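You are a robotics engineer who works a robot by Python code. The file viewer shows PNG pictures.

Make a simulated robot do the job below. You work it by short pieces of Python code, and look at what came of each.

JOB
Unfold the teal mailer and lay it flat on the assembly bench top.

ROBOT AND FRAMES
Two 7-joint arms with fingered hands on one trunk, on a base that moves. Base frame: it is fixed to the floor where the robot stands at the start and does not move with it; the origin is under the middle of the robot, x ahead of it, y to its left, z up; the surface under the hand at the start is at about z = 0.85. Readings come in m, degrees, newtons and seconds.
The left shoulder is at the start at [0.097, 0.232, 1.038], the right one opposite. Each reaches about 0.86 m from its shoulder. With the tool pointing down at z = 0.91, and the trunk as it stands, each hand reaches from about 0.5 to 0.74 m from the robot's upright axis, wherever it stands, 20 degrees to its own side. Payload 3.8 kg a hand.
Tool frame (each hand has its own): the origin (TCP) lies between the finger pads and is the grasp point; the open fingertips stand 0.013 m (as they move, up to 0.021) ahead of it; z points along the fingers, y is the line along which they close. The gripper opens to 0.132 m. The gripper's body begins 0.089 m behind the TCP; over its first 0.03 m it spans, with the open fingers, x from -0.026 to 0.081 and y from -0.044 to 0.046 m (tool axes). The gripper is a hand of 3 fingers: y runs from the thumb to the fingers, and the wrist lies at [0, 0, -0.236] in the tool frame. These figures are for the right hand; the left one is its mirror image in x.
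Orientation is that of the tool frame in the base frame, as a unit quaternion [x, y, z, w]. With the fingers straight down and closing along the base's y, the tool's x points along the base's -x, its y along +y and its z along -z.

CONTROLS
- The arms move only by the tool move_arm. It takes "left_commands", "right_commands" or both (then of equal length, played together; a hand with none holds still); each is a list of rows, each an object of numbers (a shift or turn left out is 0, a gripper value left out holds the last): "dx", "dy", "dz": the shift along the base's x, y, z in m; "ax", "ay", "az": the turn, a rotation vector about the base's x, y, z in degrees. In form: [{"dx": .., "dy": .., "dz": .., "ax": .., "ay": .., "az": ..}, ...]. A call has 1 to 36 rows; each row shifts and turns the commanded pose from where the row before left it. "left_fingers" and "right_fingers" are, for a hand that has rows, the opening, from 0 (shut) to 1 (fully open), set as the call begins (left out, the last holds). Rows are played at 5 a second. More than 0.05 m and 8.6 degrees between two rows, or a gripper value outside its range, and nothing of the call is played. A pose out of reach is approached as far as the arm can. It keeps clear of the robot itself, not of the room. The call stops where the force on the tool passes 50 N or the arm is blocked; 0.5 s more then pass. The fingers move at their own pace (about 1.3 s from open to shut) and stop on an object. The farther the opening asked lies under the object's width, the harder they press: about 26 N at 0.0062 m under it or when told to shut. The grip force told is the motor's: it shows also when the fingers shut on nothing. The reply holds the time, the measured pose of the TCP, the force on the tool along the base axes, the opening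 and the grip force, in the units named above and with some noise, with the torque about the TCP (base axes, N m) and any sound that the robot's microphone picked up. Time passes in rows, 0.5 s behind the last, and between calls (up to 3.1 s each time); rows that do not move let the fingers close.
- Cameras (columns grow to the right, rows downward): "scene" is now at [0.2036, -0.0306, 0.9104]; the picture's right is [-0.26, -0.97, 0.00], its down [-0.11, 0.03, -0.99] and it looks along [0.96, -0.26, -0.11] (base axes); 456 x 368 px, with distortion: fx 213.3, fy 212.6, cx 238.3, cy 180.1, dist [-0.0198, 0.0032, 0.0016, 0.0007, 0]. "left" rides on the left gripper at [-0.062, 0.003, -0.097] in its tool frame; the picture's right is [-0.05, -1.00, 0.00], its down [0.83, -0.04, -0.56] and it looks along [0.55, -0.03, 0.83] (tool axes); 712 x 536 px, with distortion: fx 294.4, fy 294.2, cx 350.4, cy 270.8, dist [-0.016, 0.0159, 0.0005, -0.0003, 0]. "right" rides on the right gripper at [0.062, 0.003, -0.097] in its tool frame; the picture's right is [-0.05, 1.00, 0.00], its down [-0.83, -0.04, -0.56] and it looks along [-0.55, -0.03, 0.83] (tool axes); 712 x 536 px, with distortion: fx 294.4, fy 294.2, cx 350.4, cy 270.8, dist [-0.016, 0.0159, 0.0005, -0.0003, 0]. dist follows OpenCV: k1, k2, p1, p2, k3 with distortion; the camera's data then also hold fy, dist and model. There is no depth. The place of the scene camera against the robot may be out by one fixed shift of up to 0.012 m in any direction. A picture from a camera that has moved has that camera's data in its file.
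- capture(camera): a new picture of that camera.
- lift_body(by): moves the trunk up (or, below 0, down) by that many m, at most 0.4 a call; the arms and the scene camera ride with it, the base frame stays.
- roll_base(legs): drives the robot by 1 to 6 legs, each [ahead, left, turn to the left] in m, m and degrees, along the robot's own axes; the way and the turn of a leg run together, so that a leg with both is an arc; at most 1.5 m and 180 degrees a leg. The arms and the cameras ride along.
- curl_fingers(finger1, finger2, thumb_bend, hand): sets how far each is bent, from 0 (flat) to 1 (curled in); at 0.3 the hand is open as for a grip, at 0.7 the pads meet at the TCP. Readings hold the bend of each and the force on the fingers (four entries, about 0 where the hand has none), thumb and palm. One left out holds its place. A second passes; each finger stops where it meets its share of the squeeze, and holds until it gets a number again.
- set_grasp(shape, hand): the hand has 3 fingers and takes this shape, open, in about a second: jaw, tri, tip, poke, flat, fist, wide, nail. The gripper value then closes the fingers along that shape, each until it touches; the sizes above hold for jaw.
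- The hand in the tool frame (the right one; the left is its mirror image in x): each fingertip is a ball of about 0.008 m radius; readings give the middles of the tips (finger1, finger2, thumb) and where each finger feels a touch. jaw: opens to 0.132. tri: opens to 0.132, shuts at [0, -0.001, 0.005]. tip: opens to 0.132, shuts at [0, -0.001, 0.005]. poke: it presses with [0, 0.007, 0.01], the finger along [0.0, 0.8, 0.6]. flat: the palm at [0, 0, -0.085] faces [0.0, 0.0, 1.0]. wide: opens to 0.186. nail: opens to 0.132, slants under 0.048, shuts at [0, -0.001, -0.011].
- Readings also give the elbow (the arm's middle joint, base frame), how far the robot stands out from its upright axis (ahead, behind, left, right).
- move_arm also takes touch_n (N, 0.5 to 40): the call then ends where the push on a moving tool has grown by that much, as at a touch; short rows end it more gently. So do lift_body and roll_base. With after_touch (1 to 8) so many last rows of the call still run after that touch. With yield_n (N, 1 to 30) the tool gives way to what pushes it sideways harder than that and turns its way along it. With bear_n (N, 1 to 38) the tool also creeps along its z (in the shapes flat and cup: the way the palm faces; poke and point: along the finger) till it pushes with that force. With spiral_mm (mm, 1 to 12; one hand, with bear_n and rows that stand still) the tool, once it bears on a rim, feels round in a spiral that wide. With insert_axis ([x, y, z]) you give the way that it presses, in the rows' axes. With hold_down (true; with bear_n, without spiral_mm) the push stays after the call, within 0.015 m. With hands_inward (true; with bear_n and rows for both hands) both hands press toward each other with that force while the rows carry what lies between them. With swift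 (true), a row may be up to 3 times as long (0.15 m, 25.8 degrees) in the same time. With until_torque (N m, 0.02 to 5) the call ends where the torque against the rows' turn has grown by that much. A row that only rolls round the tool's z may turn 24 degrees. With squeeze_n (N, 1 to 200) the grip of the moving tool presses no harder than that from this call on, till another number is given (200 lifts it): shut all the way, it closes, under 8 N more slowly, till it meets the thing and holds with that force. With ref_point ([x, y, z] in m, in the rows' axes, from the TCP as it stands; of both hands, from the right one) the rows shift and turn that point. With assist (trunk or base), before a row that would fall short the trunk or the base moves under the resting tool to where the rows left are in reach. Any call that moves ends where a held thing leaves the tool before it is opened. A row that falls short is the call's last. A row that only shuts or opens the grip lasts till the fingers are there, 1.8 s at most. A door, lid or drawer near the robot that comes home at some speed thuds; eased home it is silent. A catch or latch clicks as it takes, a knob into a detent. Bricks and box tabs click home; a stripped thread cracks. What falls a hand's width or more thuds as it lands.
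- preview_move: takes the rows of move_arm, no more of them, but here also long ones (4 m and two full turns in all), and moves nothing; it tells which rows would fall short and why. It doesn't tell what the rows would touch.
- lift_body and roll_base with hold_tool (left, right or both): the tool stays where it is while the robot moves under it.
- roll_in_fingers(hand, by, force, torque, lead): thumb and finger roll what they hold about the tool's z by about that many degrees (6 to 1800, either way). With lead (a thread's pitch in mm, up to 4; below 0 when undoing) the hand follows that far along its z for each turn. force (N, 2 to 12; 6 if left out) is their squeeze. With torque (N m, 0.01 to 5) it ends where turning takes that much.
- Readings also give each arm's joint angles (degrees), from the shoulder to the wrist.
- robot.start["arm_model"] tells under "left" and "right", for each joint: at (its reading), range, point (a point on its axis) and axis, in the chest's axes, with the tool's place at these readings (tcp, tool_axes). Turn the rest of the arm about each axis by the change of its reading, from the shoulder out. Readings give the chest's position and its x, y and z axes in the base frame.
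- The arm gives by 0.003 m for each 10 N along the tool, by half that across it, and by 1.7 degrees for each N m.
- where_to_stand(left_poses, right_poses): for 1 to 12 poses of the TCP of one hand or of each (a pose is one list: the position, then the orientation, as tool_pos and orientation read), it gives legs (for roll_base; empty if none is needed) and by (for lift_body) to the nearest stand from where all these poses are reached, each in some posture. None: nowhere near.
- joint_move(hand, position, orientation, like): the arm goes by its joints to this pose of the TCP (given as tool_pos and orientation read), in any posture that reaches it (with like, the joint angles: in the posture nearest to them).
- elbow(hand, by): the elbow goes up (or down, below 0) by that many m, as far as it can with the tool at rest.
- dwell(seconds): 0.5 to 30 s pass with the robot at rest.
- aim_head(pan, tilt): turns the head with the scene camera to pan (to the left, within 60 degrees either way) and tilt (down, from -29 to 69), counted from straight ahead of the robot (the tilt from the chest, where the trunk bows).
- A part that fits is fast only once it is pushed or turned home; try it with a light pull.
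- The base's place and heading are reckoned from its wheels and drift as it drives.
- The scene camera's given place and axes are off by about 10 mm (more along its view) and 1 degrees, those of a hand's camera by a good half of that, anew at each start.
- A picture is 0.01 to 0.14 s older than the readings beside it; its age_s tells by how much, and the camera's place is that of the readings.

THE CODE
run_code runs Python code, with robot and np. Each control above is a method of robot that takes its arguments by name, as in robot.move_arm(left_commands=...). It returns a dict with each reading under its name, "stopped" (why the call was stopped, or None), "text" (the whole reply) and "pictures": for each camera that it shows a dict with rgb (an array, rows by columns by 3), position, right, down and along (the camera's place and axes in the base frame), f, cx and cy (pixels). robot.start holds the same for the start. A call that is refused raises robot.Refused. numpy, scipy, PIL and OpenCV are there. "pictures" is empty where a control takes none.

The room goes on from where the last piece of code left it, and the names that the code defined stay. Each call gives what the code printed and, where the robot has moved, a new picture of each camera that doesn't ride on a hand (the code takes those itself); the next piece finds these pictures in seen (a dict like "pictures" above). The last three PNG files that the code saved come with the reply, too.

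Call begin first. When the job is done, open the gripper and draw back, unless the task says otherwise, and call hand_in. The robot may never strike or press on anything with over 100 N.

Request:
begin()

```text
The code runs in /workdir/runs/start0.
clock: 0.0
left_tool_pos: [0.4357, -0.0582, 1.0476]
left_orientation: [-0.001, 1.0, 0.0, -0.001]
left_wrist_force: [-0.6, 0.7, 0.1]
left_moment: [-0.01, 0.03, 0.01]
left_grip_width: 0.1317
left_grip_force: 0.1
left_shape: jaw
left_bend: [0.3, 0.3, 0.3]
left_finger forces: [0.0, 0.0, 0.1, 0.0, 0.0, 0.0]
left_fingertips: [[-0.0125, 0.0737, 0.0042], [0.0123, 0.0745, 0.0048], [0.0, -0.0752, 0.004]]
left_joint angles: [142.4, 33.2, -62.8, 81.3, -68.4, 109.6, -3.6]
left_elbow: [0.3925, 0.2172, 1.1722]
right_tool_pos: [0.4348, -0.426, 1.0758]
right_orientation: [-0.001, 1.0, 0.0, -0.001]
right_wrist_force: [-0.4, 0.3, -0.3]
right_moment: [0.01, 0.01, 0.01]
right_grip_width: 0.1318
right_grip_force: 0.0
right_shape: jaw
right_bend: [0.3, 0.3, 0.3]
right_finger forces: [0.0, 0.1, 0.0, 0.0, 0.1, 0.1]
right_fingertips: [[0.0113, 0.0739, 0.0049], [-0.0122, 0.0737, 0.0047], [0.0006, -0.0751, 0.0035]]
right_joint angles: [21.5, 127.3, 30.4, 83.5, 124.2, -108.4, -71.7]
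right_elbow: [0.1629, -0.4907, 1.2008]
trunk travel left (down, up): [-0.325, 0.157]
robot x, y, heading: [-0.004, 0.0054, 0.0]
stands out: [0.523, 0.283, 0.3, 0.564]
chest position: [0.0508, -0.0, 1.0246]
chest axes: [[0.8578, 0.0, -0.514], [0.0, 1.0, 0.0], [0.514, 0.0, 0.8578]]
head pan, tilt: [-14.9, 6.4]
at 0 s; pictures: scene
```

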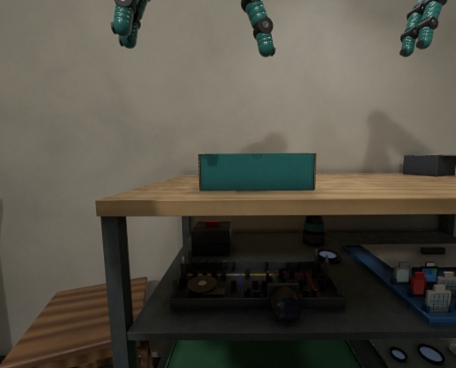

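```python
from PIL import Image
import json
print(robot.start.keys())
print(robot.start['arm_model'])
def save(p,name,scale=1):
    im=Image.fromarray(p['rgb'])
    if scale!=1: im=im.resize((int(im.width*scale),int(im.height*scale)),Image.LANCZOS)
    im.save(name)
for c in ['left','right']:
    r=robot.capture(camera=c)
    p=r['pictures'][c]
    print({k:v for k,v in p.items() if k!='rgb'})
    save(p,c+'.png',1.5)
print(r.keys())
print(r['text'])
```

```text
dict_keys(['stopped', 'text', 'clock', 'left_tool_pos', 'left_orientation', 'left_wrist_force', 'left_moment', 'left_grip_width', 'left_grip_force', 'left_shape', 'left_bend', 'left_finger forces', 'left_fingertips', 'left_joint angles', 'left_elbow', 'right_tool_pos', 'right_orientation', 'right_wrist_force', 'right_moment', 'right_grip_width', 'right_grip_force', 'right_shape', 'right_bend', 'right_finger forces', 'right_fingertips', 'right_joint angles', 'right_elbow', 'trunk travel left (down, up)', 'robot x, y, heading', 'stands out', 'chest position', 'chest axes', 'head pan, tilt', 'pictures', 'arm_model'])
{'left': {'at': [142.43, 33.23, -62.81, 81.33, -68.43, 109.61, -3.57], 'range': [[-66.0, 170.0], [-23.0, 147.0], [-147.0, 147.0], [2.0, 144.0], [-164.0, 164.0], [-115.0, 115.0], [-172.0, 172.0]], 'point': [[0.02, 0.1739, 0.0], [0.0324, 0.2321, 0.0349], [0.0891, 0.2359, 0.1132], [0.2151, 0.2164, 0.3018], [0.2216, 0.1323, 0.355], [0.197, -0.0579, 0.4196], [0.2253, -0.058, 0.3725]], 'axis': [[0.0, -0.9553, -0.2955], [-0.7927, -0.1802, 0.5824], [-0.5859, -0.0389, -0.8094], [0.7821, -0.2888, -0.5522], [0.1215, 0.9398, -0.3194], [0.8559, 0.0637, 0.5132], [-0.5142, 0.0008, 0.8576]], 'slides': [False, False, False, False, False, False, False], 'tcp': [0.3185, -0.0581, 0.2169], 'tool_axes': [[-0.8576, -0.0015,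 -0.5142], [-0.0009, 1.0, -0.0015], [0.5142, -0.0008, -0.8576]]}, 'right': {'at': [21.45, 127.32, 30.42, 83.49, 124.16, -108.42, -71.75], 'range': [[-66.0, 170.0], [-23.0, 147.0], [-147.0, 147.0], [2.0, 144.0], [-164.0, 164.0], [-115.0, 115.0], [-172.0, 172.0]], 'point': [[0.02, -0.1739, 0.0], [0.0275, -0.2425, 0.0013], [0.0153, -0.3201, 0.0578], [0.0055, -0.4896, 0.2094], [0.0578, -0.4862, 0.2942], [0.1813, -0.4261, 0.4428], [0.2096, -0.4261, 0.3956]], 'axis': [[0.0, -0.9553, 0.2955], [-0.9307, -0.1081, -0.3494], [-0.1259, -0.8023, 0.5835], [-0.7674, 0.4515, 0.4552], [0.6104, 0.2971, 0.7343], [0.2685, -0.9497, 0.161], [0.5142, -0.0001, -0.8577]], 'slides': [False, False, False, False, False, False, False], 'tcp': [0.3029, -0.4261, 0.2401], 'tool_axes': [[-0.8577, 0.0001, -0.5142], [0.0001, 1.0, 0.0], [0.5142, -0.0001, -0.8577]]}}
{'position': array([ 0.4984, -0.0535,  1.1449]), 'right': array([ 0.0523, -0.9987,  0.0012]), 'down': array([-0.8311, -0.0428,  0.5545]), 'along': array([-0.5537, -0.03  , -0.8322]), 'f': 294.4, 'cx': 350.4, 'cy': 270.8, 'fy': 294.2, 'dist': array([-0.016 ,  0.0159,  0.0005, -0.0003,  0.    ]), 'model': 'radial', 'age_s': 0.026}
{'position': array([ 0.3708, -0.4229,  1.1725]), 'right': array([ 5.270e-02,  9.986e-01, -1.000e-04]), 'down': array([ 0.8304, -0.0437,  0.5553]), 'along': array([ 0.5546, -0.0294, -0.8316]), 'f': 294.4, 'cx': 350.4, 'cy': 270.8, 'fy': 294.2, 'dist': array([-0.016 ,  0.0159,  0.0005, -0.0003,  0.    ]), 'model': 'radial', 'age_s': 0.015}
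dict_keys(['stopped', 'text', 'taken', 'pictures'])
taken
at 0 s; pictures: left.png, right.png
```

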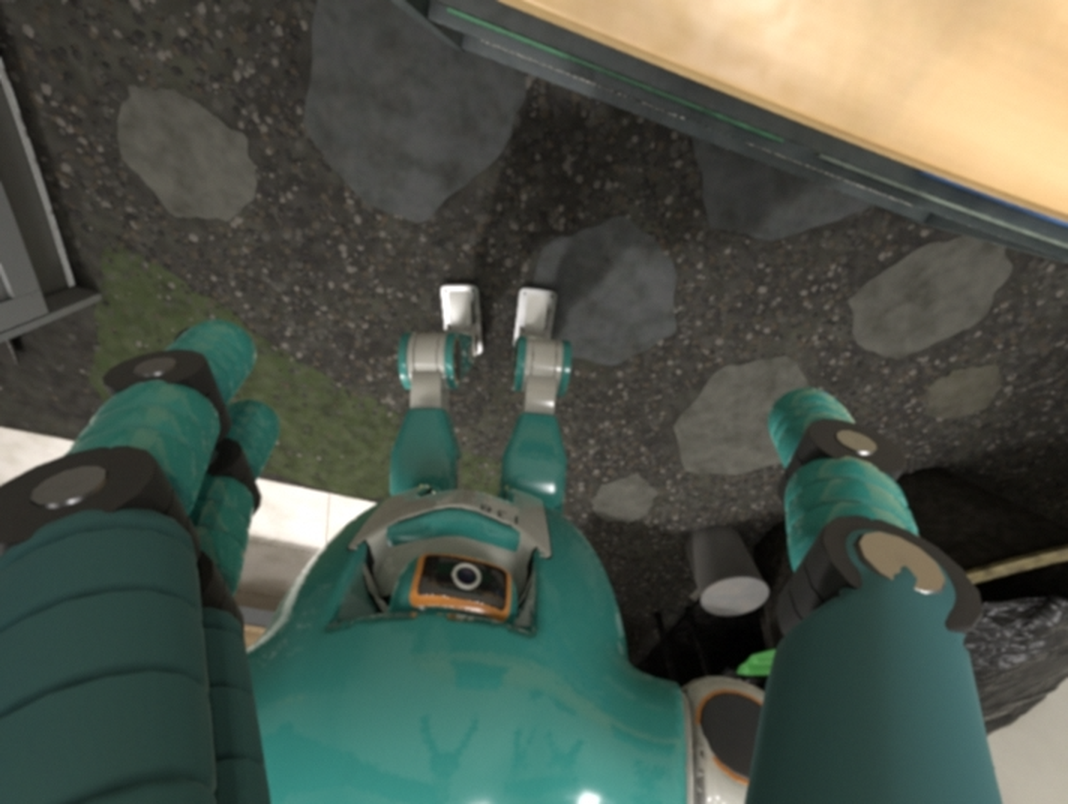

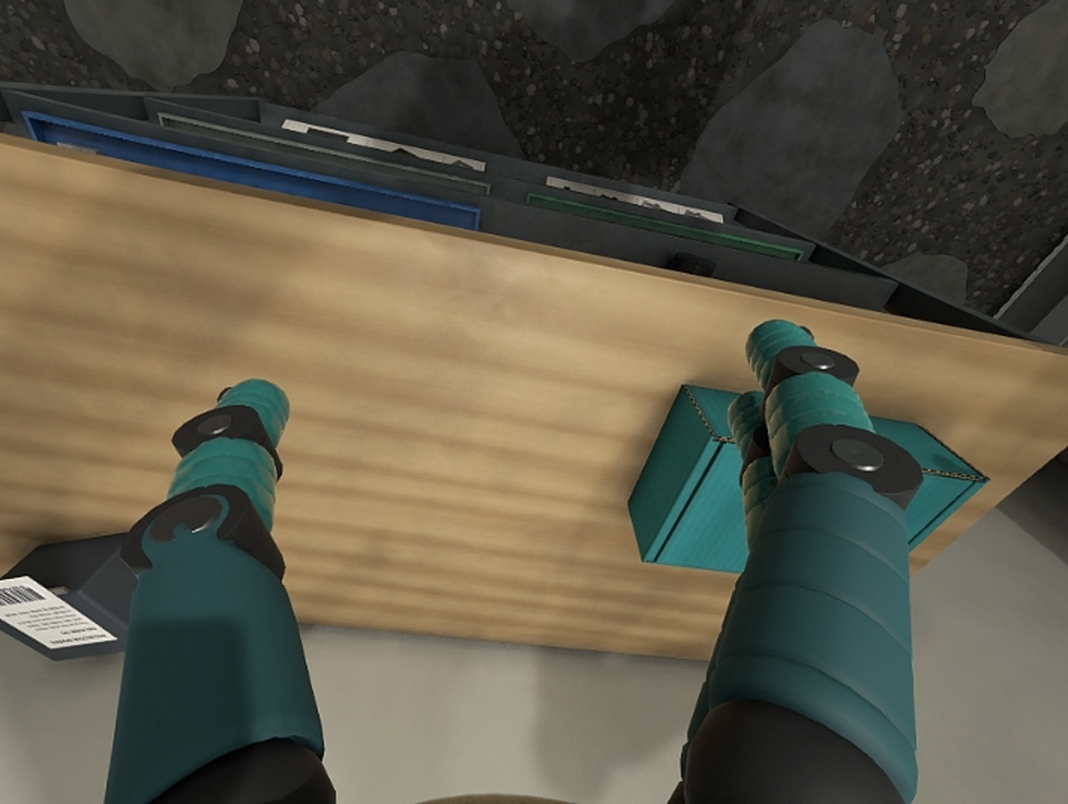

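```python
import cv2
from scipy.spatial.transform import Rotation as Rot
np.set_printoptions(precision=4,suppress=True)
S={}
def upd(r):
    for k,v in r.items():
        if k not in('pictures','text'): S[k]=v
    return r
upd(robot.start)
def K(p): return np.array([[p['f'],0,p['cx']],[0,p.get('fy',p['f']),p['cy']],[0,0,1.]])
def Rc(p): return np.array([p['right'],p['down'],p['along']])
def ray(p,u,v):
    x=cv2.undistortPoints(np.array([[[u,v]]],float),K(p),np.array(p['dist'],float))[0,0]
    d=Rc(p).T@np.array([x[0],x[1],1]); return d/np.linalg.norm(d)
def onz(p,u,v,z):
    d=ray(p,u,v); o=np.array(p['position']); return o+d*(z-o[2])/d[2]
def proj(p,X):
    X=np.atleast_2d(np.array(X,float)); Xc=(X-np.array(p['position']))@Rc(p).T
    return cv2.projectPoints(Xc,np.zeros(3),np.zeros(3),K(p),np.array(p['dist'],float))[0][:,0]
def tri(obs):
    A=np.zeros((3,3));b=np.zeros(3)
    for p,u,v in obs:
        d=ray(p,u,v);M=np.eye(3)-np.outer(d,d);A+=M;b+=M@np.array(p['position'])
    X=np.linalg.solve(A,b)
    return X,[np.round(proj(p,X)[0]-[u,v],1) for p,u,v in obs]
def cap(c): return robot.capture(camera=c)['pictures'][c]
def crop(p,name,box,scale=3):
    im=Image.fromarray(p['rgb']).crop(box); im=im.resize((int(im.width*scale),int(im.height*scale)),Image.BICUBIC); im.save(name)
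def brief(r=None):
    if r is not None: upd(r)
    print('stop',S.get('stopped'),'t',S['clock'])
    for h in('left','right'):
        print(h,np.array(S[h+'_tool_pos']),np.array(S[h+'_orientation']),'F',S[h+'_wrist_force'],'w',S[h+'_grip_width'],'g',S[h+'_grip_force'],'J',S[h+'_joint angles'])
r=robot.lift_body(by=0.15); brief(r)
r=robot.aim_head(pan=-17,tilt=20); print(r['text'])
p=cap('scene'); save(p,'s.png',2.5); print({k:v for k,v in p.items() if k!='rgb'})
```

```text
stop None t 2.4
left [ 0.4374 -0.0574  1.194 ] [-0.001  1.     0.001 -0.001] F [0.5, 0.3, -0.4] w 0.1317 g 0.1 J [121.1, 25.4, -64.0, 66.7, -72.6, 108.5, -17.3]
right [ 0.4367 -0.4273  1.2246] [ 0.001  1.    -0.001 -0.002] F [-0.1, 0.6, 0.8] w 0.1318 g 0.0 J [-23.7, 143.0, 35.6, 67.0, 135.4, -98.0, -84.9]
clock: 3.6
left_tool_pos: [0.4365, -0.058, 1.1969]
left_orientation: [-0.001, 1.0, 0.001, 0.002]
left_wrist_force: [-0.3, 0.2, 0.8]
left_moment: [0.02, 0.04, 0.0]
left_grip_width: 0.1317
left_grip_force: 0.0
left_shape: jaw
left_bend: [0.3, 0.3, 0.3]
left_finger forces: [0.1, 0.0, 0.0, 0.1, 0.0, 0.1]
left_fingertips: [[-0.0125, 0.0737, 0.0042], [0.0123, 0.0745, 0.0048], [0.0, -0.0752, 0.004]]
left_joint angles: [121.1, 25.4, -63.9, 66.8, -72.6, 108.5, -17.2]
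left_elbow: [0.3247, 0.1986, 1.3296]
right_tool_pos: [0.4351, -0.4264, 1.2246]
right_orientation: [0.001, 1.0, -0.001, 0.0]
right_wrist_force: [0.2, 0.1, -0.1]
right_moment: [0.02, -0.04, 0.02]
right_grip_width: 0.1318
right_grip_force: 0.0
right_shape: jaw
right_bend: [0.3, 0.3, 0.3]
right_finger forces: [0.0, 0.1, 0.0, 0.0, 0.0, 0.0]
right_fingertips: [[0.0113, 0.0739, 0.0049], [-0.0122, 0.0737, 0.0047], [0.0006, -0.0751, 0.0035]]
right_joint angles: [-23.5, 142.8, 35.6, 67.3, 135.3, -97.9, -84.8]
right_elbow: [0.1402, -0.4265, 1.4002]
trunk travel left (down, up): [-0.475, 0.007]
robot x, y, heading: [-0.004, 0.0054, 0.0]
stands out: [0.523, 0.28, 0.301, 0.512]
chest position: [-0.0115, -0.0017, 1.1766]
chest axes: [[0.9871, 0.0, -0.1604], [0.0, 1.0, 0.0], [0.1604, 0.0, 0.9871]]
head pan, tilt: [-17.0, 20.0]
{'position': array([ 0.2214, -0.0347,  1.0643]), 'right': array([-0.2931, -0.9561,  0.    ]), 'down': array([-0.327 ,  0.1002, -0.9397]), 'along': array([ 0.8984, -0.2754, -0.342 ]), 'f': 213.3, 'cx': 238.3, 'cy': 180.1, 'fy': 212.6, 'dist': array([-0.0198,  0.0032,  0.0016,  0.0007,  0.    ]), 'model': 'radial', 'age_s': 0.02}
at 4 s; pictures: scene, s.png
```

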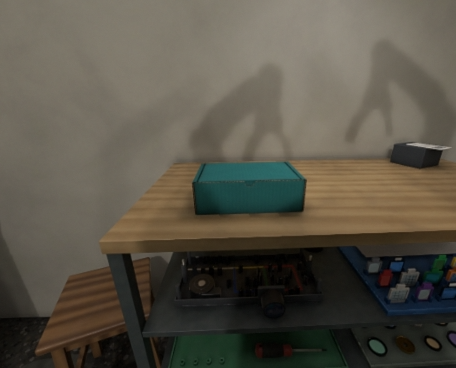

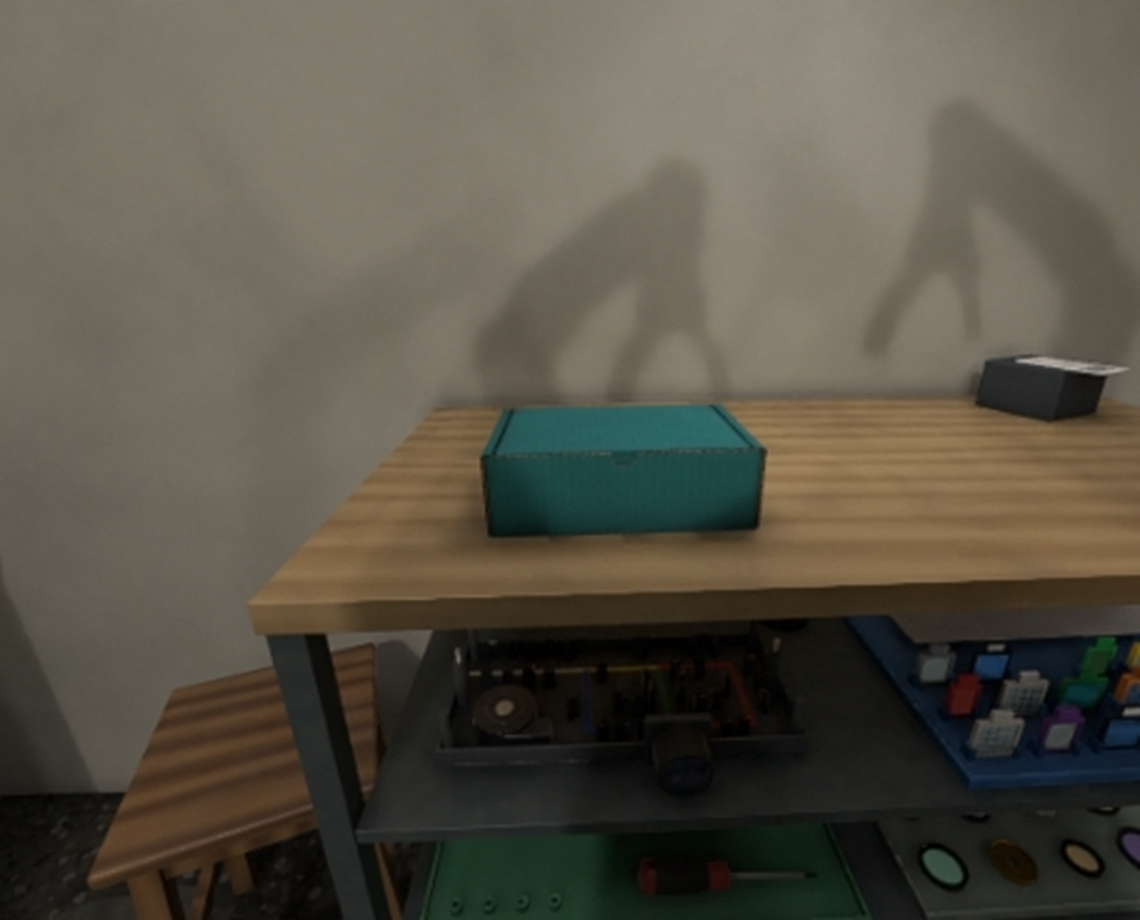

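```python
def pose(h): return np.array(S[h+'_tool_pos']),Rot.from_quat(S[h+'_orientation'])
def rows_between(p0,R0,p1,R1,step=0.04,ang=7.5,n=None):
    d=np.array(p1)-p0; rv=(R1*R0.inv()).as_rotvec(degrees=True)
    if n is None: n=max(1,int(np.ceil(np.linalg.norm(d)/step)),int(np.ceil(np.linalg.norm(rv)/ang)))
    return [dict(dx=d[0]/n,dy=d[1]/n,dz=d[2]/n,ax=rv[0]/n,ay=rv[1]/n,az=rv[2]/n) for i in range(n)]
def go(h,p1=None,R1=None,step=0.04,ang=7.5,fingers=None,preview=False,**kw):
    p0,R0=pose(h)
    if p1 is None:p1=p0
    if R1 is None:R1=R0
    rows=rows_between(p0,R0,p1,R1,step,ang)
    if preview:
        r=robot.preview_move(**{h+'_commands':rows}); print(r['text']); return r
    for i in range(0,len(rows),36):
        a={h+'_commands':rows[i:i+36]}
        if fingers is not None: a[h+'_fingers']=fingers
        r=upd(robot.move_arm(**a,**kw))
        if r['stopped']: break
    p,R=pose(h)
    print(h,'stop',r['stopped'],'pos',p,'err',np.round(p-p1,4),'aerr %.1f'%np.degrees((R*R1.inv()).magnitude()),'F',S[h+'_wrist_force'],'w',S[h+'_grip_width'],S[h+'_grip_force'])
    return r
def frame(z,y):
    z=np.array(z,float);z/=np.linalg.norm(z);y=np.array(y,float);y-=z*(y@z);y/=np.linalg.norm(y)
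    return Rot.from_matrix(np.array([np.cross(y,z),y,z]).T)
upd(r)
ps=cap('scene')
for n,(u,v,z) in dict(fl=(489,535,.85),fr=(759,527,.85),bfl=(251,602,.85),bbl=(436,408,.85),bfr=(1139,579,.85),bbr=(1139,400,.85)).items():
    print(n,onz(ps,u/2.5,v/2.5,z))
go('right',[0.55,-0.25,1.15],frame([0,0,-1],[0.27,0.96,0]),preview=True)
```

```text
fl [ 0.6157 -0.0642  0.85  ]
fr [ 0.5629 -0.2832  0.85  ]
bfl [0.5701 0.0975 0.85  ]
bbl [ 1.0342 -0.0316  0.85  ]
bfr [ 0.4146 -0.4996  0.85  ]
bbr [ 0.7589 -1.1275  0.85  ]
right hand would fall short: row 3, 4, 5, 6 (row 3: joint 2 at its end (1 is at the shoulder); short by 0.011 m and 1.0 degrees; another posture of the arm reaches the last pose; with assist the robot looks for a place from which the rows are in reach)
right fingertips at the last pose, as now bent (base frame): [[0.558, -0.175, 1.146], [0.581, -0.182, 1.146], [0.529, -0.322, 1.147]]
at 4 s; pictures: scene
```

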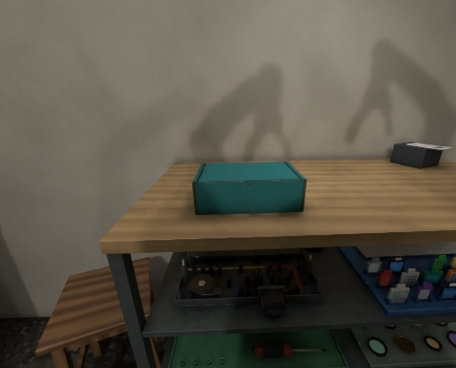

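```python
r=robot.roll_base(legs=[[0,0,-14.7]]); brief(r); print(S['robot x, y, heading'],S['stands out'])
TH=np.radians(-14.7)
RB=Rot.from_euler('z',TH)
def B(a,l,z): return RB.apply([a,l,z])
def toB(p): return RB.inv().apply(p)
def FB(z,y): return RB*frame(z,y)
print(toB(S['left_tool_pos']),toB(S['right_tool_pos']))
r=robot.aim_head(pan=0,tilt=22);upd(r)
go('left',B(0.40,0.30,1.15),FB([0,0,-1],[0,1,0]),preview=True)
go('right',B(0.50,-0.1,1.12),FB([0,0,-1],[0,1,0]),preview=True)
```

```text
stop None t 5.0
left [ 0.4081 -0.1652  1.1962] [0.124 0.992 0.001 0.001] F [0.1, 0.4, -0.3] w 0.1317 g 0.0 J [121.2, 25.4, -63.9, 66.8, -72.6, 108.5, -17.2]
right [ 0.3137 -0.5207  1.2245] [ 0.127  0.992 -0.001 -0.001] F [-0.5, 0.0, -0.9] w 0.1318 g 0.1 J [-23.5, 142.8, 35.6, 67.3, 135.3, -97.9, -84.7]
[-0.0017, -0.0011, -14.4] [0.523, 0.28, 0.301, 0.511]
[ 0.4367 -0.0562  1.1962] [ 0.4356 -0.4241  1.2245]
every row is in reach
left fingertips at the last pose, as now bent (base frame): [[0.493, 0.257, 1.146], [0.47, 0.263, 1.146], [0.444, 0.116, 1.147]]
right hand would fall short: row 5, 6, 7, 8, 9 (row 5: joint 2 at its end (1 is at the shoulder); short by 0.029 m and 0.0 degrees; the last pose is in reach with the trunk moved by -0.2 m; with assist the robot looks for a place from which the rows are in reach)
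right fingertips at the last pose, as now bent (base frame): [[0.465, -0.149, 1.116], [0.489, -0.155, 1.116], [0.439, -0.296, 1.117]]
at 6 s; pictures: scene
```

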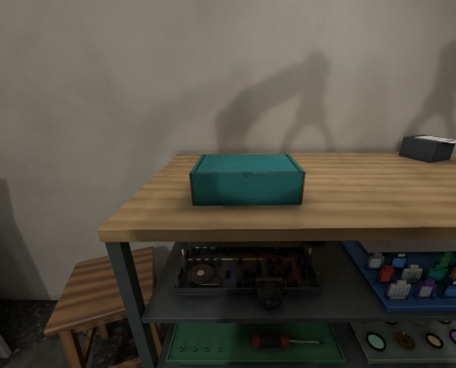

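```python
AM=robot.start['arm_model']
def chest(): return np.array(S['chest position']),np.array(S['chest axes']).T
def fk_c(h,q,full=False):
    m=AM[h];R=np.eye(3);t=np.zeros(3);pts=[];axs=[]
    for i in range(7):
        a=np.array(m['axis'][i]);a=a/np.linalg.norm(a);p=np.array(m['point'][i])
        pts.append(R@p+t);axs.append(R@a)
        Ri=Rot.from_rotvec(a*np.radians(q[i]-m['at'][i])).as_matrix()
        t=t+R@(p-Ri@p);R=R@Ri
    P=R@np.array(m['tcp'])+t;RR=R@np.array(m['tool_axes']).T
    return (P,RR,np.array(pts),np.array(axs)) if full else (P,RR)
def fk(h,q,ch=None):
    c,C=ch or chest();P,R,pts,axs=fk_c(h,q,True)
    return c+C@P,Rot.from_matrix(C@R),pts@C.T+c
for h in('left','right'):
    P,R,pts=fk(h,S[h+'_joint angles']);print(P,R.as_quat(),S[h+'_tool_pos'],S[h+'_orientation']);print(pts)
def ik(h,p,R,q0,ch=None,iters=80,center=0.02):
    c,C=ch or chest();pt=C.T@(np.array(p)-c);Rt=C.T@R.as_matrix()
    rg=np.array(AM[h]['range']);lo,hi=rg[:,0]+1,rg[:,1]-1;q=np.clip(np.array(q0,float),lo,hi);mid=(lo+hi)/2;half=(hi-lo)/2
    for it in range(iters):
        P,RR,pts,axs=fk_c(h,q,True)
        e=np.r_[pt-P,0.3*Rot.from_matrix(Rt@RR.T).as_rotvec()]
        J=np.vstack([np.cross(axs,P-pts).T,0.3*axs.T])
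        Jp=J.T@np.linalg.inv(J@J.T+1e-4*np.eye(6))
        dq=Jp@e
        if it<iters-12:
            g=-((q-mid)/half)**5*center*10
            dq+=(np.eye(7)-Jp@J)@g
        elif np.linalg.norm(e)<2e-4: break
        n=np.abs(dq).max()
        if n>0.35:dq*=0.35/n
        q=np.clip(q+np.degrees(dq),lo,hi)
    P,RR=fk_c(h,q)
    err=np.linalg.norm(np.r_[pt-P,0.3*Rot.from_matrix(Rt@RR.T).as_rotvec()])
    return q,err,np.min(np.minimum(q-rg[:,0],rg[:,1]-q))
rng=np.random.default_rng(0)
def iks(h,p,R,n=12,ch=None,show=True):
    rg=np.array(AM[h]['range']);out=[]
    for i in range(n):
        q0=S[h+'_joint angles'] if i==0 else rng.uniform(rg[:,0]*.8,rg[:,1]*.8)
        q,e,m=ik(h,p,R,q0,ch)
        if e<2e-3 and not any(np.abs(q-o[0]).max()<15 for o in out): out.append((q,m))
    out.sort(key=lambda o:-o[1])
    if show:
        for q,m in out: print(h,np.round(q),'margin %.0f'%m,'elbow',toB(fk(h,q,ch)[2][3]))
        if not out: print(h,'no ik')
    return out
import time;t=time.time()
for yy in ([0,1,0],[1,0,0],[0,-1,0],[-1,0,0]):
    print(yy);iks('right',B(0.55,-0.1,1.05),FB([0,0,-1],yy))
print(time.time()-t)
```

```text
[ 0.4086 -0.1655  1.1974] [0.1266 0.9919 0.001  0.0022] [0.4077, -0.1657, 1.1962] [0.125, 0.992, 0.001, 0.001]
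[[ 0.0543  0.1664  1.1739]
 [ 0.0906  0.2188  1.2003]
 [ 0.1765  0.195   1.2379]
 [ 0.3669  0.1121  1.3311]
 [ 0.399   0.0259  1.3697]
 [ 0.4075 -0.1659  1.4337]
 [ 0.4078 -0.1658  1.3787]]
[ 0.3148 -0.5209  1.2247] [ 0.1276  0.9918 -0.0007 -0.    ] [0.3134, -0.5215, 1.2247] [0.127, 0.992, -0.001, -0.001]
[[-0.0331 -0.1703  1.1739]
 [-0.0579 -0.2346  1.1767]
 [-0.0402 -0.3011  1.2448]
 [ 0.0302 -0.4527  1.3993]
 [ 0.117  -0.4881  1.4332]
 [ 0.3148 -0.5206  1.4611]
 [ 0.3147 -0.5207  1.406 ]]
[0, 1, 0]
right [116.  43. -98.  71. -63.  83. 137.] margin 32 elbow [ 0.3297 -0.3007  1.312 ]
right [109.  43. -84.  71. 106. -90. -40.] margin 25 elbow [ 0.3383 -0.3111  1.2779]
right [ 126.  -22.  117.   70.  -97.  -96. -113.] margin 1 elbow [ 0.2658 -0.0135  1.2522]
[1, 0, 0]
right [ 111.   43.  -88.   71.  -71.   88. -130.] margin 27 elbow [ 0.3357 -0.3086  1.289 ]
right [108.  43. -83.  71. 106. -90.  50.] margin 25 elbow [ 0.3387 -0.3113  1.2762]
[0, -1, 0]
right [113.  43. -92.  71. -68.  86. -41.] margin 29 elbow [ 0.3335 -0.3059  1.2981]
right [111.  43. -87.  71. 109. -88. 140.] margin 27 elbow [ 0.3362 -0.309   1.2872]
right [ 128.  -21.  121.   70.   80.   94. -112.] margin 2 elbow [ 0.2646 -0.0147  1.2618]
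right [126. -22. 116.  70. -97. -96.  67.] margin 1 elbow [ 0.2664 -0.0137  1.2505]
[-1, 0, 0]
right [112.  43. -90.  71. -70.  87.  49.] margin 28 elbow [ 0.3348 -0.3076  1.2927]
right [ 108.   43.  -81.   71.  105.  -91. -129.] margin 24 elbow [ 0.3394 -0.312   1.2726]
right [128. -21. 119.  70.  81.  95. -22.] margin 2 elbow [ 0.2651 -0.0141  1.2576]
4.126594066619873
at 6 s; pictures: none, as the robot has not moved
```

```python
def jm(h,p,R,like=None):
    a=dict(hand=h,position=[float(x) for x in p],orientation=[float(x) for x in R.as_quat()])
    if like is not None:a['like']=[float(x) for x in like]
    r=upd(robot.joint_move(**a));pp,RR=pose(h)
    print(h,'jm stop',r['stopped'],'posB',toB(pp),'err',np.round(pp-p,4),'aerr %.1f'%np.degrees((RR*R.inv()).magnitude()),'J',S[h+'_joint angles'])
    return r
go('left',B(0.42,0.30,1.17),FB([0,0,-1],[0,1,0]))
try:
    jm('right',B(0.52,-0.25,1.17),FB([0,0,-1],[0,1,0]),like=[116,43,-98,71,-63,83,137])
except robot.Refused as e: print(e)
brief()
```

```text
left stop None pos [0.4831 0.1828 1.1693] err [ 0.0007 -0.0008 -0.0007] aerr 0.4 F [0.7, 0.3, -0.2] w 0.1317 0.0
right jm stop None posB [ 0.5205 -0.2508  1.17  ] err [ 0.0003 -0.0009  0.    ] aerr 0.1 J [122.0, 63.4, -93.4, 74.0, -63.3, 98.1, 125.2]
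stop None t 15.0
left [0.483  0.183  1.1693] [0.131 0.991 0.    0.002] F [0.6, 0.3, 0.1] w 0.1317 g 0.0 J [110.7, 82.0, -73.1, 99.6, -66.2, 104.5, -45.0]
right [ 0.4398 -0.3747  1.17  ] [ 0.128  0.992  0.    -0.001] F [-0.4, -0.3, 0.1] w 0.1319 g 0.1 J [122.0, 63.4, -93.4, 74.0, -63.3, 98.1, 125.2]
at 15 s; pictures: scene
```

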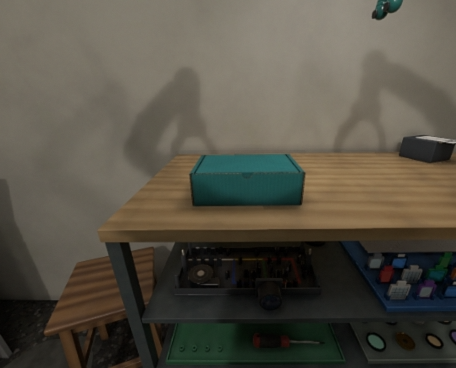

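```python
PIC={}
go('right',B(0.58,-0.02,1.06),FB([0,0,-1],[0,1,0]))
PIC['a']=cap('right');save(PIC['a'],'a.png',1.8)
go('right',B(0.55,-0.02,1.0),FB([0.35,0,-1],[0,1,0]))
PIC['b']=cap('right');save(PIC['b'],'b.png',1.8)
```

```text
right stop None pos [ 0.5555 -0.1643  1.0586] err [-0.0004  0.0022 -0.0014] aerr 0.2 F [0.2, -0.1, 0.1] w 0.1319 0.0
right stop None pos [ 0.5251 -0.1609  1.0021] err [-0.0018 -0.002   0.0021] aerr 0.4 F [0.6, -0.5, -0.2] w 0.1319 0.0
at 18 s; pictures: scene, a.png, b.png
```

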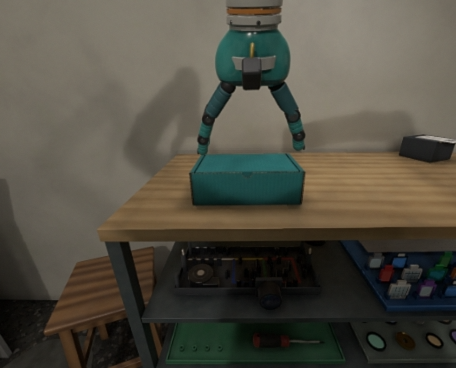

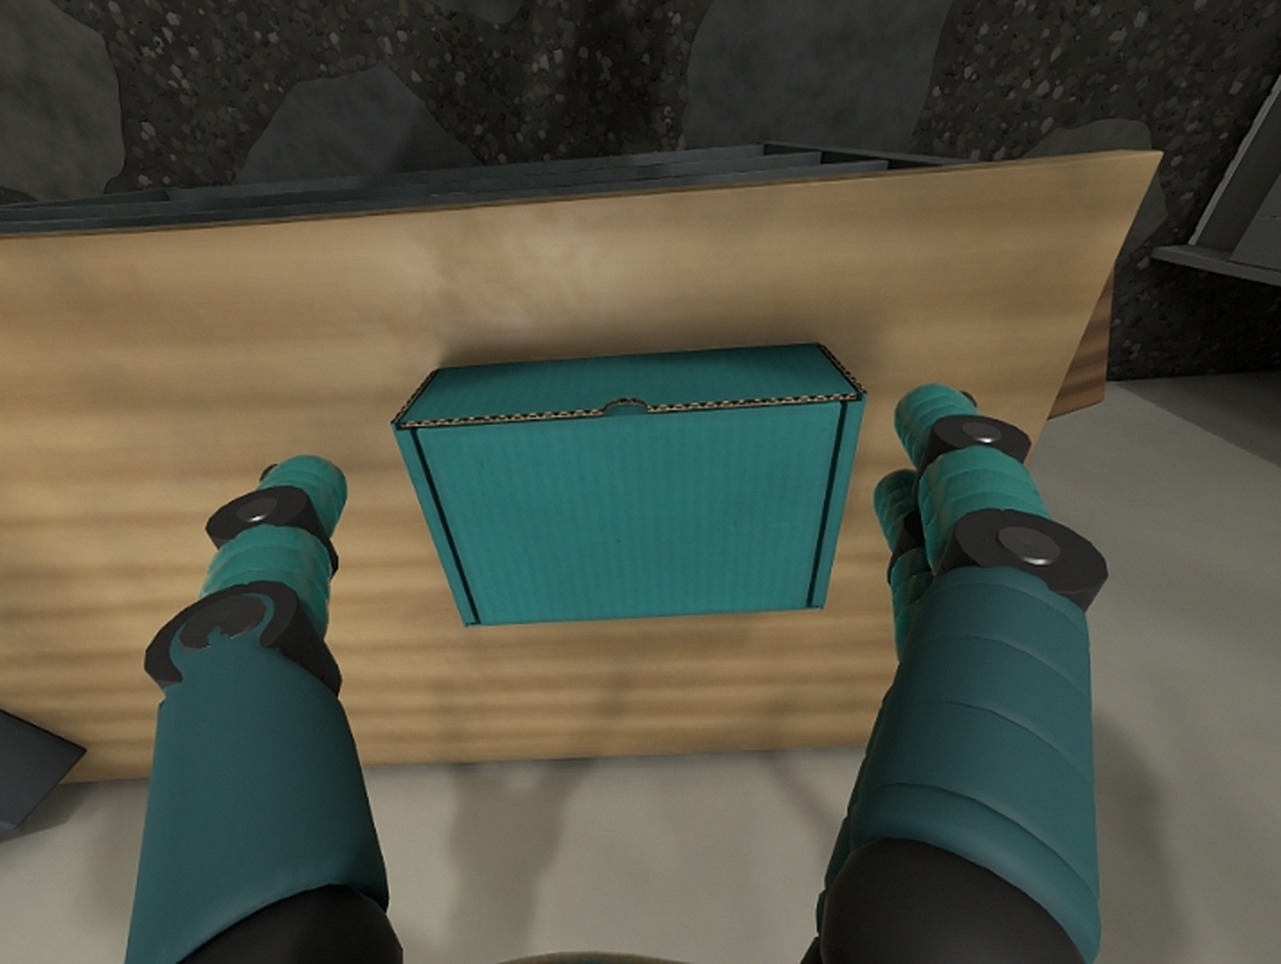

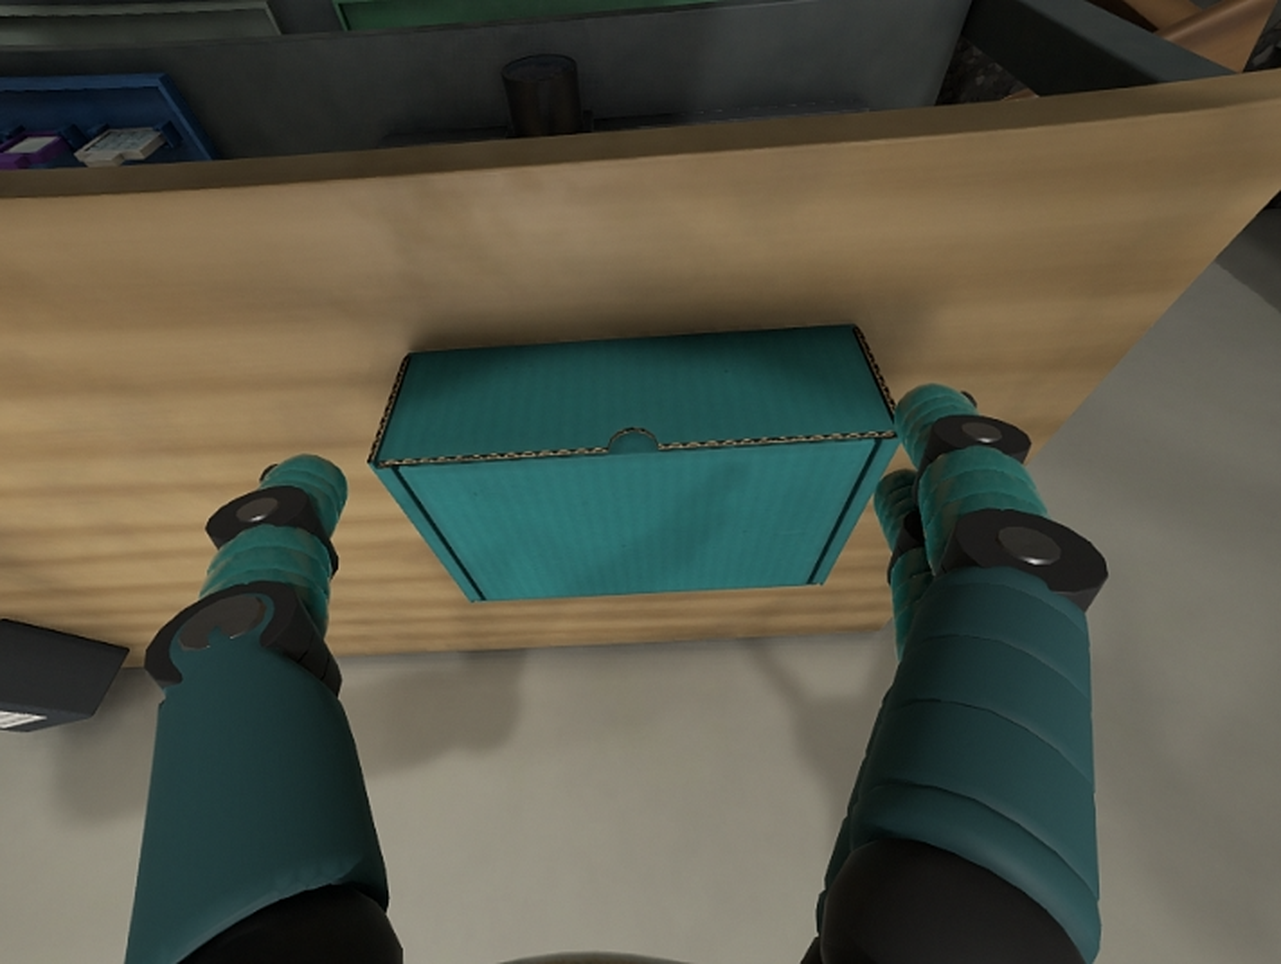

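```python
a,b=PIC['a'],PIC['b'];s=1.8
pts=dict(topFR=((392,424),(368,461)),topFL=((867,392),(899,436)),topBR=((466,627),(472,602)),topBL=((823,608),(823,585)),botFR=((438,368),(407,353)),botFL=((821,343),(858,324)),notchR=((604,413),(609,450)),notchL=((648,410),(659,447)),notchB=((626,401),(633,430)),black=((86,750),(129,649)))
for n,(u,v) in pts.items():
    X,e=tri([(a,(u[0]+.5)/s-.5,(u[1]+.5)/s-.5),(b,(v[0]+.5)/s-.5,(v[1]+.5)/s-.5)]);print(n,toB(X),e)
for z in(.85,.84):
  print(z)
  for n,(u,v) in dict(f1=(0,238),f2=(600,203),fl=(1162,152),b1=(100,779),b2=(600,757),b3=(860,747),l2=(1035,445)).items(): print(n,toB(onz(a,u/s,v/s,z)))
crop(b,'c1.png',(190,165,360,350),6);crop(b,'c2.png',(320,165,520,350),6)
```

```text
topFR [ 0.6273 -0.1379  0.9248] [array([0.1, 0. ]), array([-0., -0.])]
topFL [0.6206 0.086  0.93  ] [array([-3.3,  0.9]), array([ 4. , -0.4])]
topBR [ 0.7753 -0.1359  0.9226] [array([-0.2, -0. ]), array([ 0.2, -0.1])]
topBL [0.7689 0.0913 0.9233] [array([-0.9,  0.1]), array([ 0.9, -0.1])]
botFR [ 0.6249 -0.1358  0.8566] [array([-0.2, -0. ]), array([ 0.3, -0. ])]
botFL [0.6225 0.0891 0.8546] [array([-1. ,  0.3]), array([ 1.2, -0.3])]
notchR [ 0.6265 -0.034   0.9255] [array([-0.3,  0. ]), array([ 0.4, -0.1])]
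notchL [ 0.6261 -0.0129  0.9255] [array([-0.4,  0.1]), array([ 0.5, -0.1])]
notchB [ 0.6252 -0.0235  0.916 ] [array([-0.4,  0. ]), array([ 0.5, -0.1])]
black [ 1.0199 -0.6093  0.8486] [array([ 0., -0.]), array([ 0., -0.])]
0.85
f1 [ 0.546 -0.348  0.85 ]
f2 [ 0.5441 -0.0322  0.85  ]
fl [0.538  0.2427 0.85  ]
b1 [ 1.0744 -0.6266  0.85  ]
b2 [ 1.0633 -0.0767  0.85  ]
b3 [1.0583 0.1954 0.85  ]
l2 [0.7009 0.2439 0.85  ]
0.84
f1 [ 0.547  -0.3589  0.84  ]
f2 [ 0.5451 -0.0328  0.84  ]
fl [0.5387 0.2511 0.84  ]
b1 [ 1.0925 -0.6465  0.84  ]
b2 [ 1.0811 -0.0787  0.84  ]
b3 [1.076  0.2023 0.84  ]
l2 [0.7069 0.2523 0.84  ]
at 18 s; pictures: c1.png, c2.png
```

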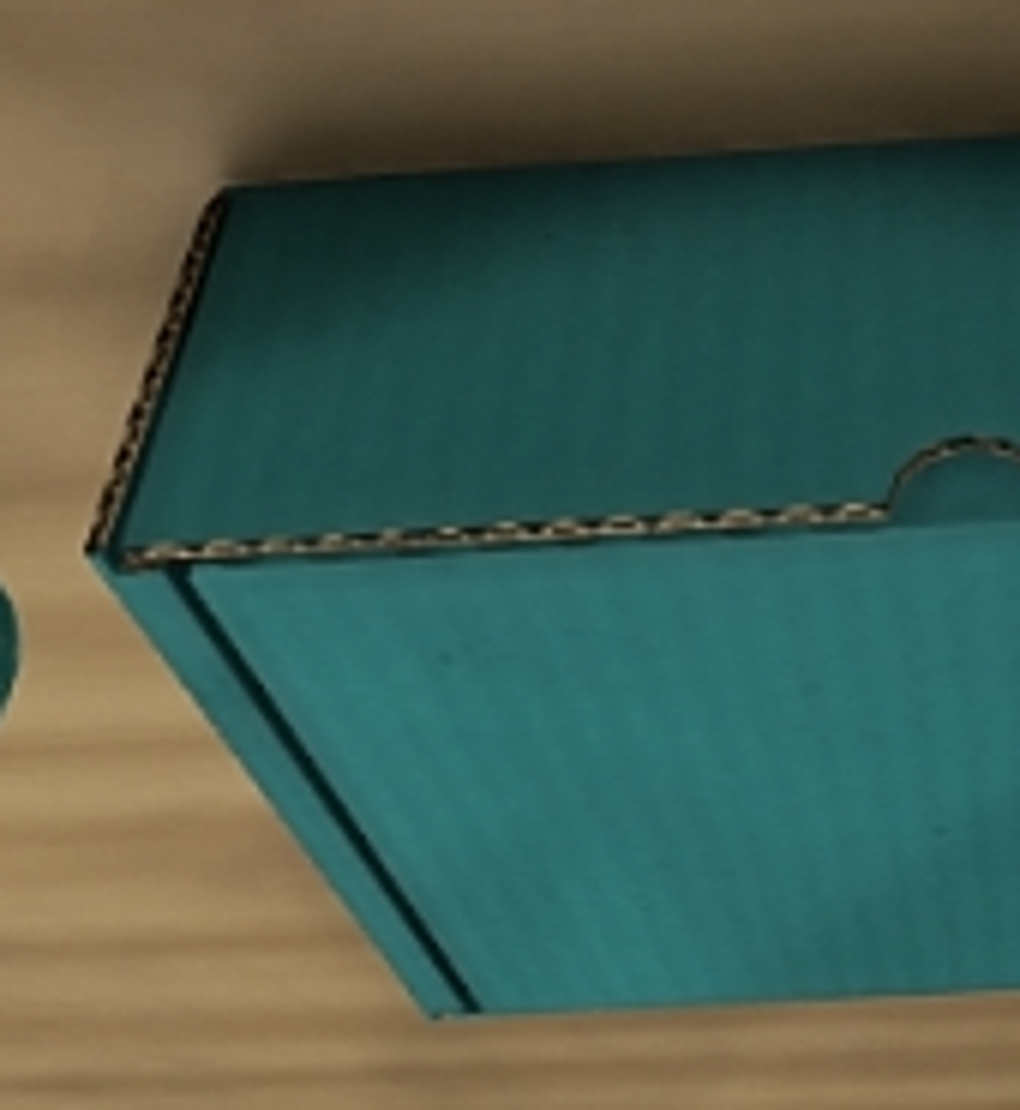

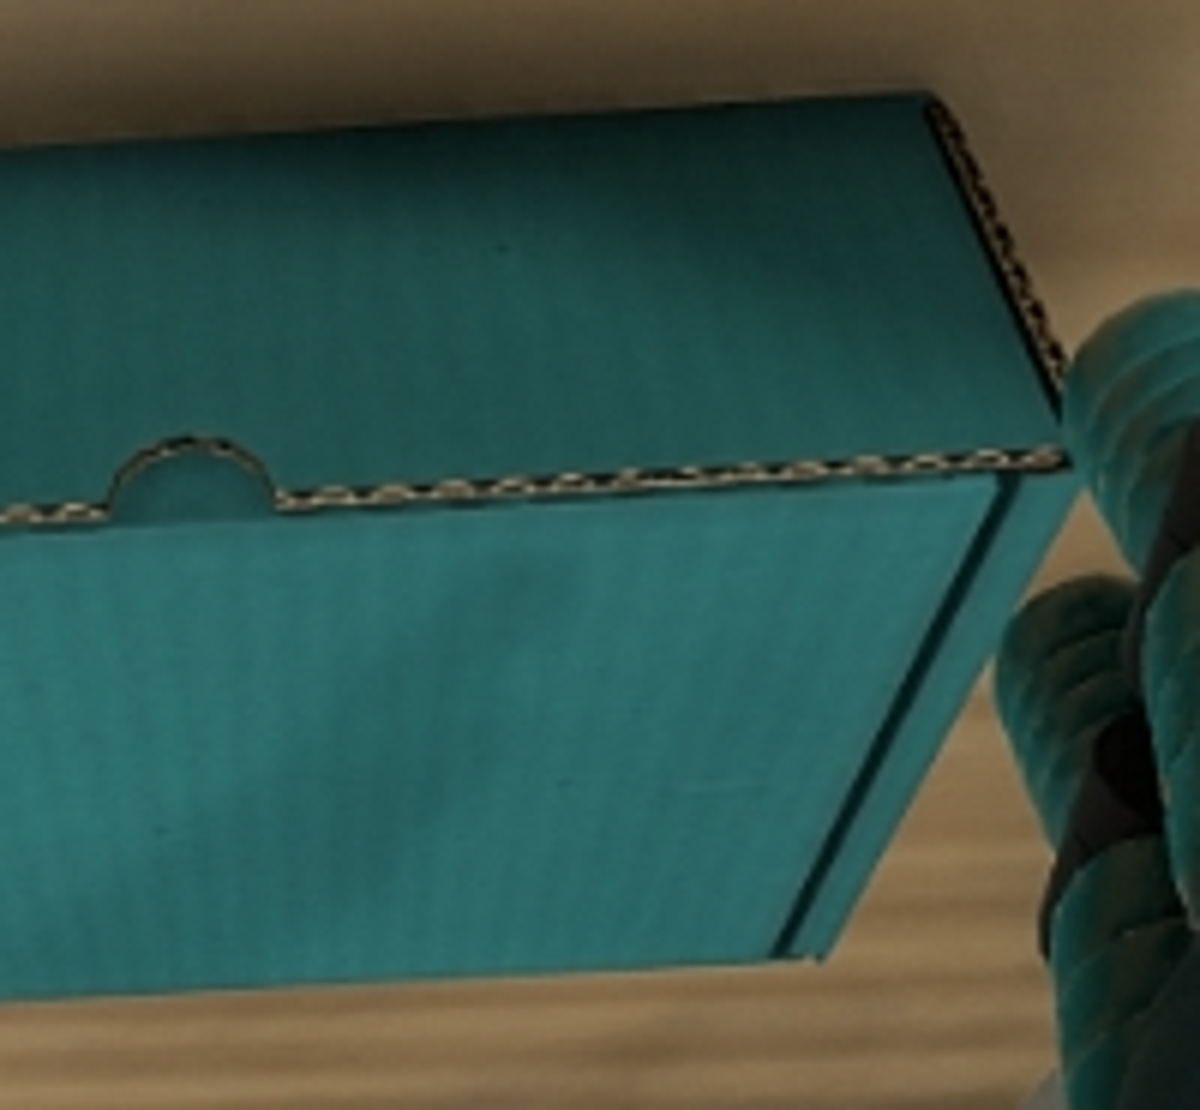

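```python
c,C=chest();print(toB(c),S['stands out'])
for adv in(0.08,0.16):
    ch=(c+B(adv,0,0),C);print('adv',adv)
    t=np.radians(55)
    iks('left',B(0.699,0.07,0.89),FB([0,-np.sin(t),-np.cos(t)],[1,0,0]),n=8,ch=ch)
    iks('right',B(0.62,-0.024,0.92),FB([0.35,0,-1],[1,0,0]),n=8,ch=ch)
    iks('right',B(0.80,-0.024,1.08),FB([0.7,0,-1],[1,0,0]),n=8,ch=ch)
go('right',B(0.52,-0.10,1.08),FB([0.35,0,-1],[0,1,0]))
r=upd(robot.set_grasp(shape='poke',hand='right'));print(S['right_fingertips'],S['right_bend'])
r=upd(robot.set_grasp(shape='wide',hand='left'));print(S['left_fingertips'],S['left_bend'])
```

```text
[-0.0103 -0.0004  1.1768] [0.572, 0.28, 0.554, 0.344]
adv 0.08
left [ 70.  25. -28.  34. 100. -80.   4.] margin 32 elbow [0.4037 0.2962 1.06  ]
left [ 73.   6.  47.  34.  25. -99.  -6.] margin 16 elbow [0.4044 0.2193 1.0498]
left [  95.   29. -136.   34. -150.  -68.  -23.] margin 11 elbow [0.4314 0.2804 1.1581]
left [  90.   33. -112.   34.    5.   65.  164.] margin 8 elbow [0.4262 0.3002 1.1428]
right [ 104.   36.  -95.   90. -100.   66. -100.] margin 49 elbow [ 0.4307 -0.2854  1.2364]
right [ 98.  36. -86.  90.  74. -73.  79.] margin 42 elbow [ 0.4318 -0.2949  1.2052]
right [ 87.  34. -71.  90.  65. -84.  74.] margin 31 elbow [ 0.4284 -0.3005  1.1497]
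right [  69.   21.  -43.   89.   41. -103.   60.] margin 12 elbow [ 0.402  -0.2691  1.0442]
right [ 91.   3.  -5.  44.   6. -88.  26.] margin 26 elbow [ 0.4228 -0.15    1.1508]
right [ 92.  -5.  16.  44. -14. -88.  17.] margin 18 elbow [ 0.4112 -0.1178  1.1455]
adv 0.16
left [ 52.  35. -27.  72.  97. -75.  23.] margin 40 elbow [0.4214 0.3714 0.9989]
left [  54.   37.  -32.   72.  -78.   72. -158.] margin 14 elbow [0.4245 0.3816 1.0111]
left [ 105.   43. -137.   73. -147.  -49.  -37.] margin 10 elbow [0.4976 0.3348 1.2349]
right [ 106.   39.  -96.  108. -105.   69.  -84.] margin 36 elbow [ 0.5054 -0.2996  1.253 ]
right [109.  36. -81.  77.  73. -74.  68.] margin 41 elbow [ 0.505  -0.2769  1.2728]
right [ 98.  32. -61.  77.  58. -86.  63.] margin 29 elbow [ 0.5145 -0.275   1.2114]
right [  79.    4.  -12.   76.    8. -107.   32.] margin 8 elbow [ 0.4919 -0.1741  1.0811]
right [  79.  -14.   14.   76.  157.  104. -169.] margin 3 elbow [ 0.456  -0.0904  1.0699]
right stop None pos [ 0.4803 -0.227   1.0773] err [ 0.0027  0.0017 -0.0027] aerr 0.5 F [-0.6, 0.7, 0.0] w 0.1319 0.1
[[0.0113, 0.0164, -0.0182], [-0.0123, 0.0164, -0.0184], [0.0006, 0.0268, -0.0144]] [0.72, 0.72, 1.0]
[[-0.0122, 0.1015, -0.0119], [0.0121, 0.1013, -0.0115], [-0.0004, -0.1022, -0.0151]] [0.03, 0.03, 0.0]
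at 22 s; pictures: scene
```

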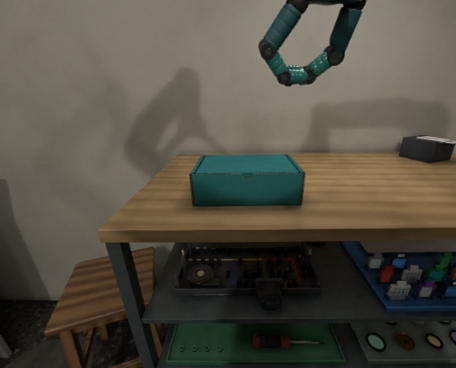

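```python
r=upd(robot.dwell(seconds=0.5));print(r['text'])
robot.aim_head(pan=-12,tilt=5)
p=cap('scene');crop(p,'s.png',(130,0,350,220),4)
save(cap('right'),'a.png',1.3)
```

```text
clock: 22.1
left_tool_pos: [0.4829, 0.183, 1.1694]
left_orientation: [0.131, 0.991, 0.0, 0.002]
left_wrist_force: [0.6, 0.8, -0.1]
left_mean force: [0.39, 0.15, 0.17]
left_moment: [0.0, 0.0, 0.02]
left_grip_width: 0.1851
left_grip_force: 0.1
left_shape: wide
left_bend: [0.02, 0.02, 0.0]
left_finger forces: [0.0, 0.0, 0.0, 0.0, 0.0, 0.0]
left_fingertips: [[-0.0122, 0.1015, -0.0119], [0.0121, 0.1013, -0.0115], [0.0003, -0.1016, -0.0156]]
left_joint angles: [110.6, 82.0, -73.1, 99.6, -66.2, 104.5, -45.1]
left_elbow: [0.3124, 0.417, 1.3178]
right_tool_pos: [0.48, -0.2272, 1.0776]
right_orientation: [0.128, 0.978, -0.025, 0.164]
right_wrist_force: [0.2, 0.0, 0.7]
right_mean force: [-0.16, 0.06, 0.24]
right_moment: [-0.01, 0.02, 0.01]
right_grip_width: 0.0
right_grip_force: 0.0
right_shape: poke
right_bend: [0.72, 0.72, 1.0]
right_finger forces: [0.0, 0.0, 0.0, 0.0, 0.1, 0.1]
right_fingertips: [[0.012, 0.017, -0.0186], [-0.0123, 0.017, -0.0198], [0.0004, 0.027, -0.0158]]
right_joint angles: [125.4, 52.9, -102.3, 99.0, -78.9, 67.8, 158.9]
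right_elbow: [0.1925, -0.4068, 1.364]
trunk travel left (down, up): [-0.474, 0.008]
robot x, y, heading: [-0.0017, -0.0011, -14.5]
stands out: [0.539, 0.28, 0.554, 0.418]
chest position: [-0.0106, 0.0028, 1.1785]
chest axes: [[0.9561, -0.2483, -0.1556], [0.2514, 0.9679, 0.0], [0.1506, -0.0391, 0.9878]]
head pan, tilt: [0.1, 22.0]
at 23 s; pictures: scene, s.png, a.png
```

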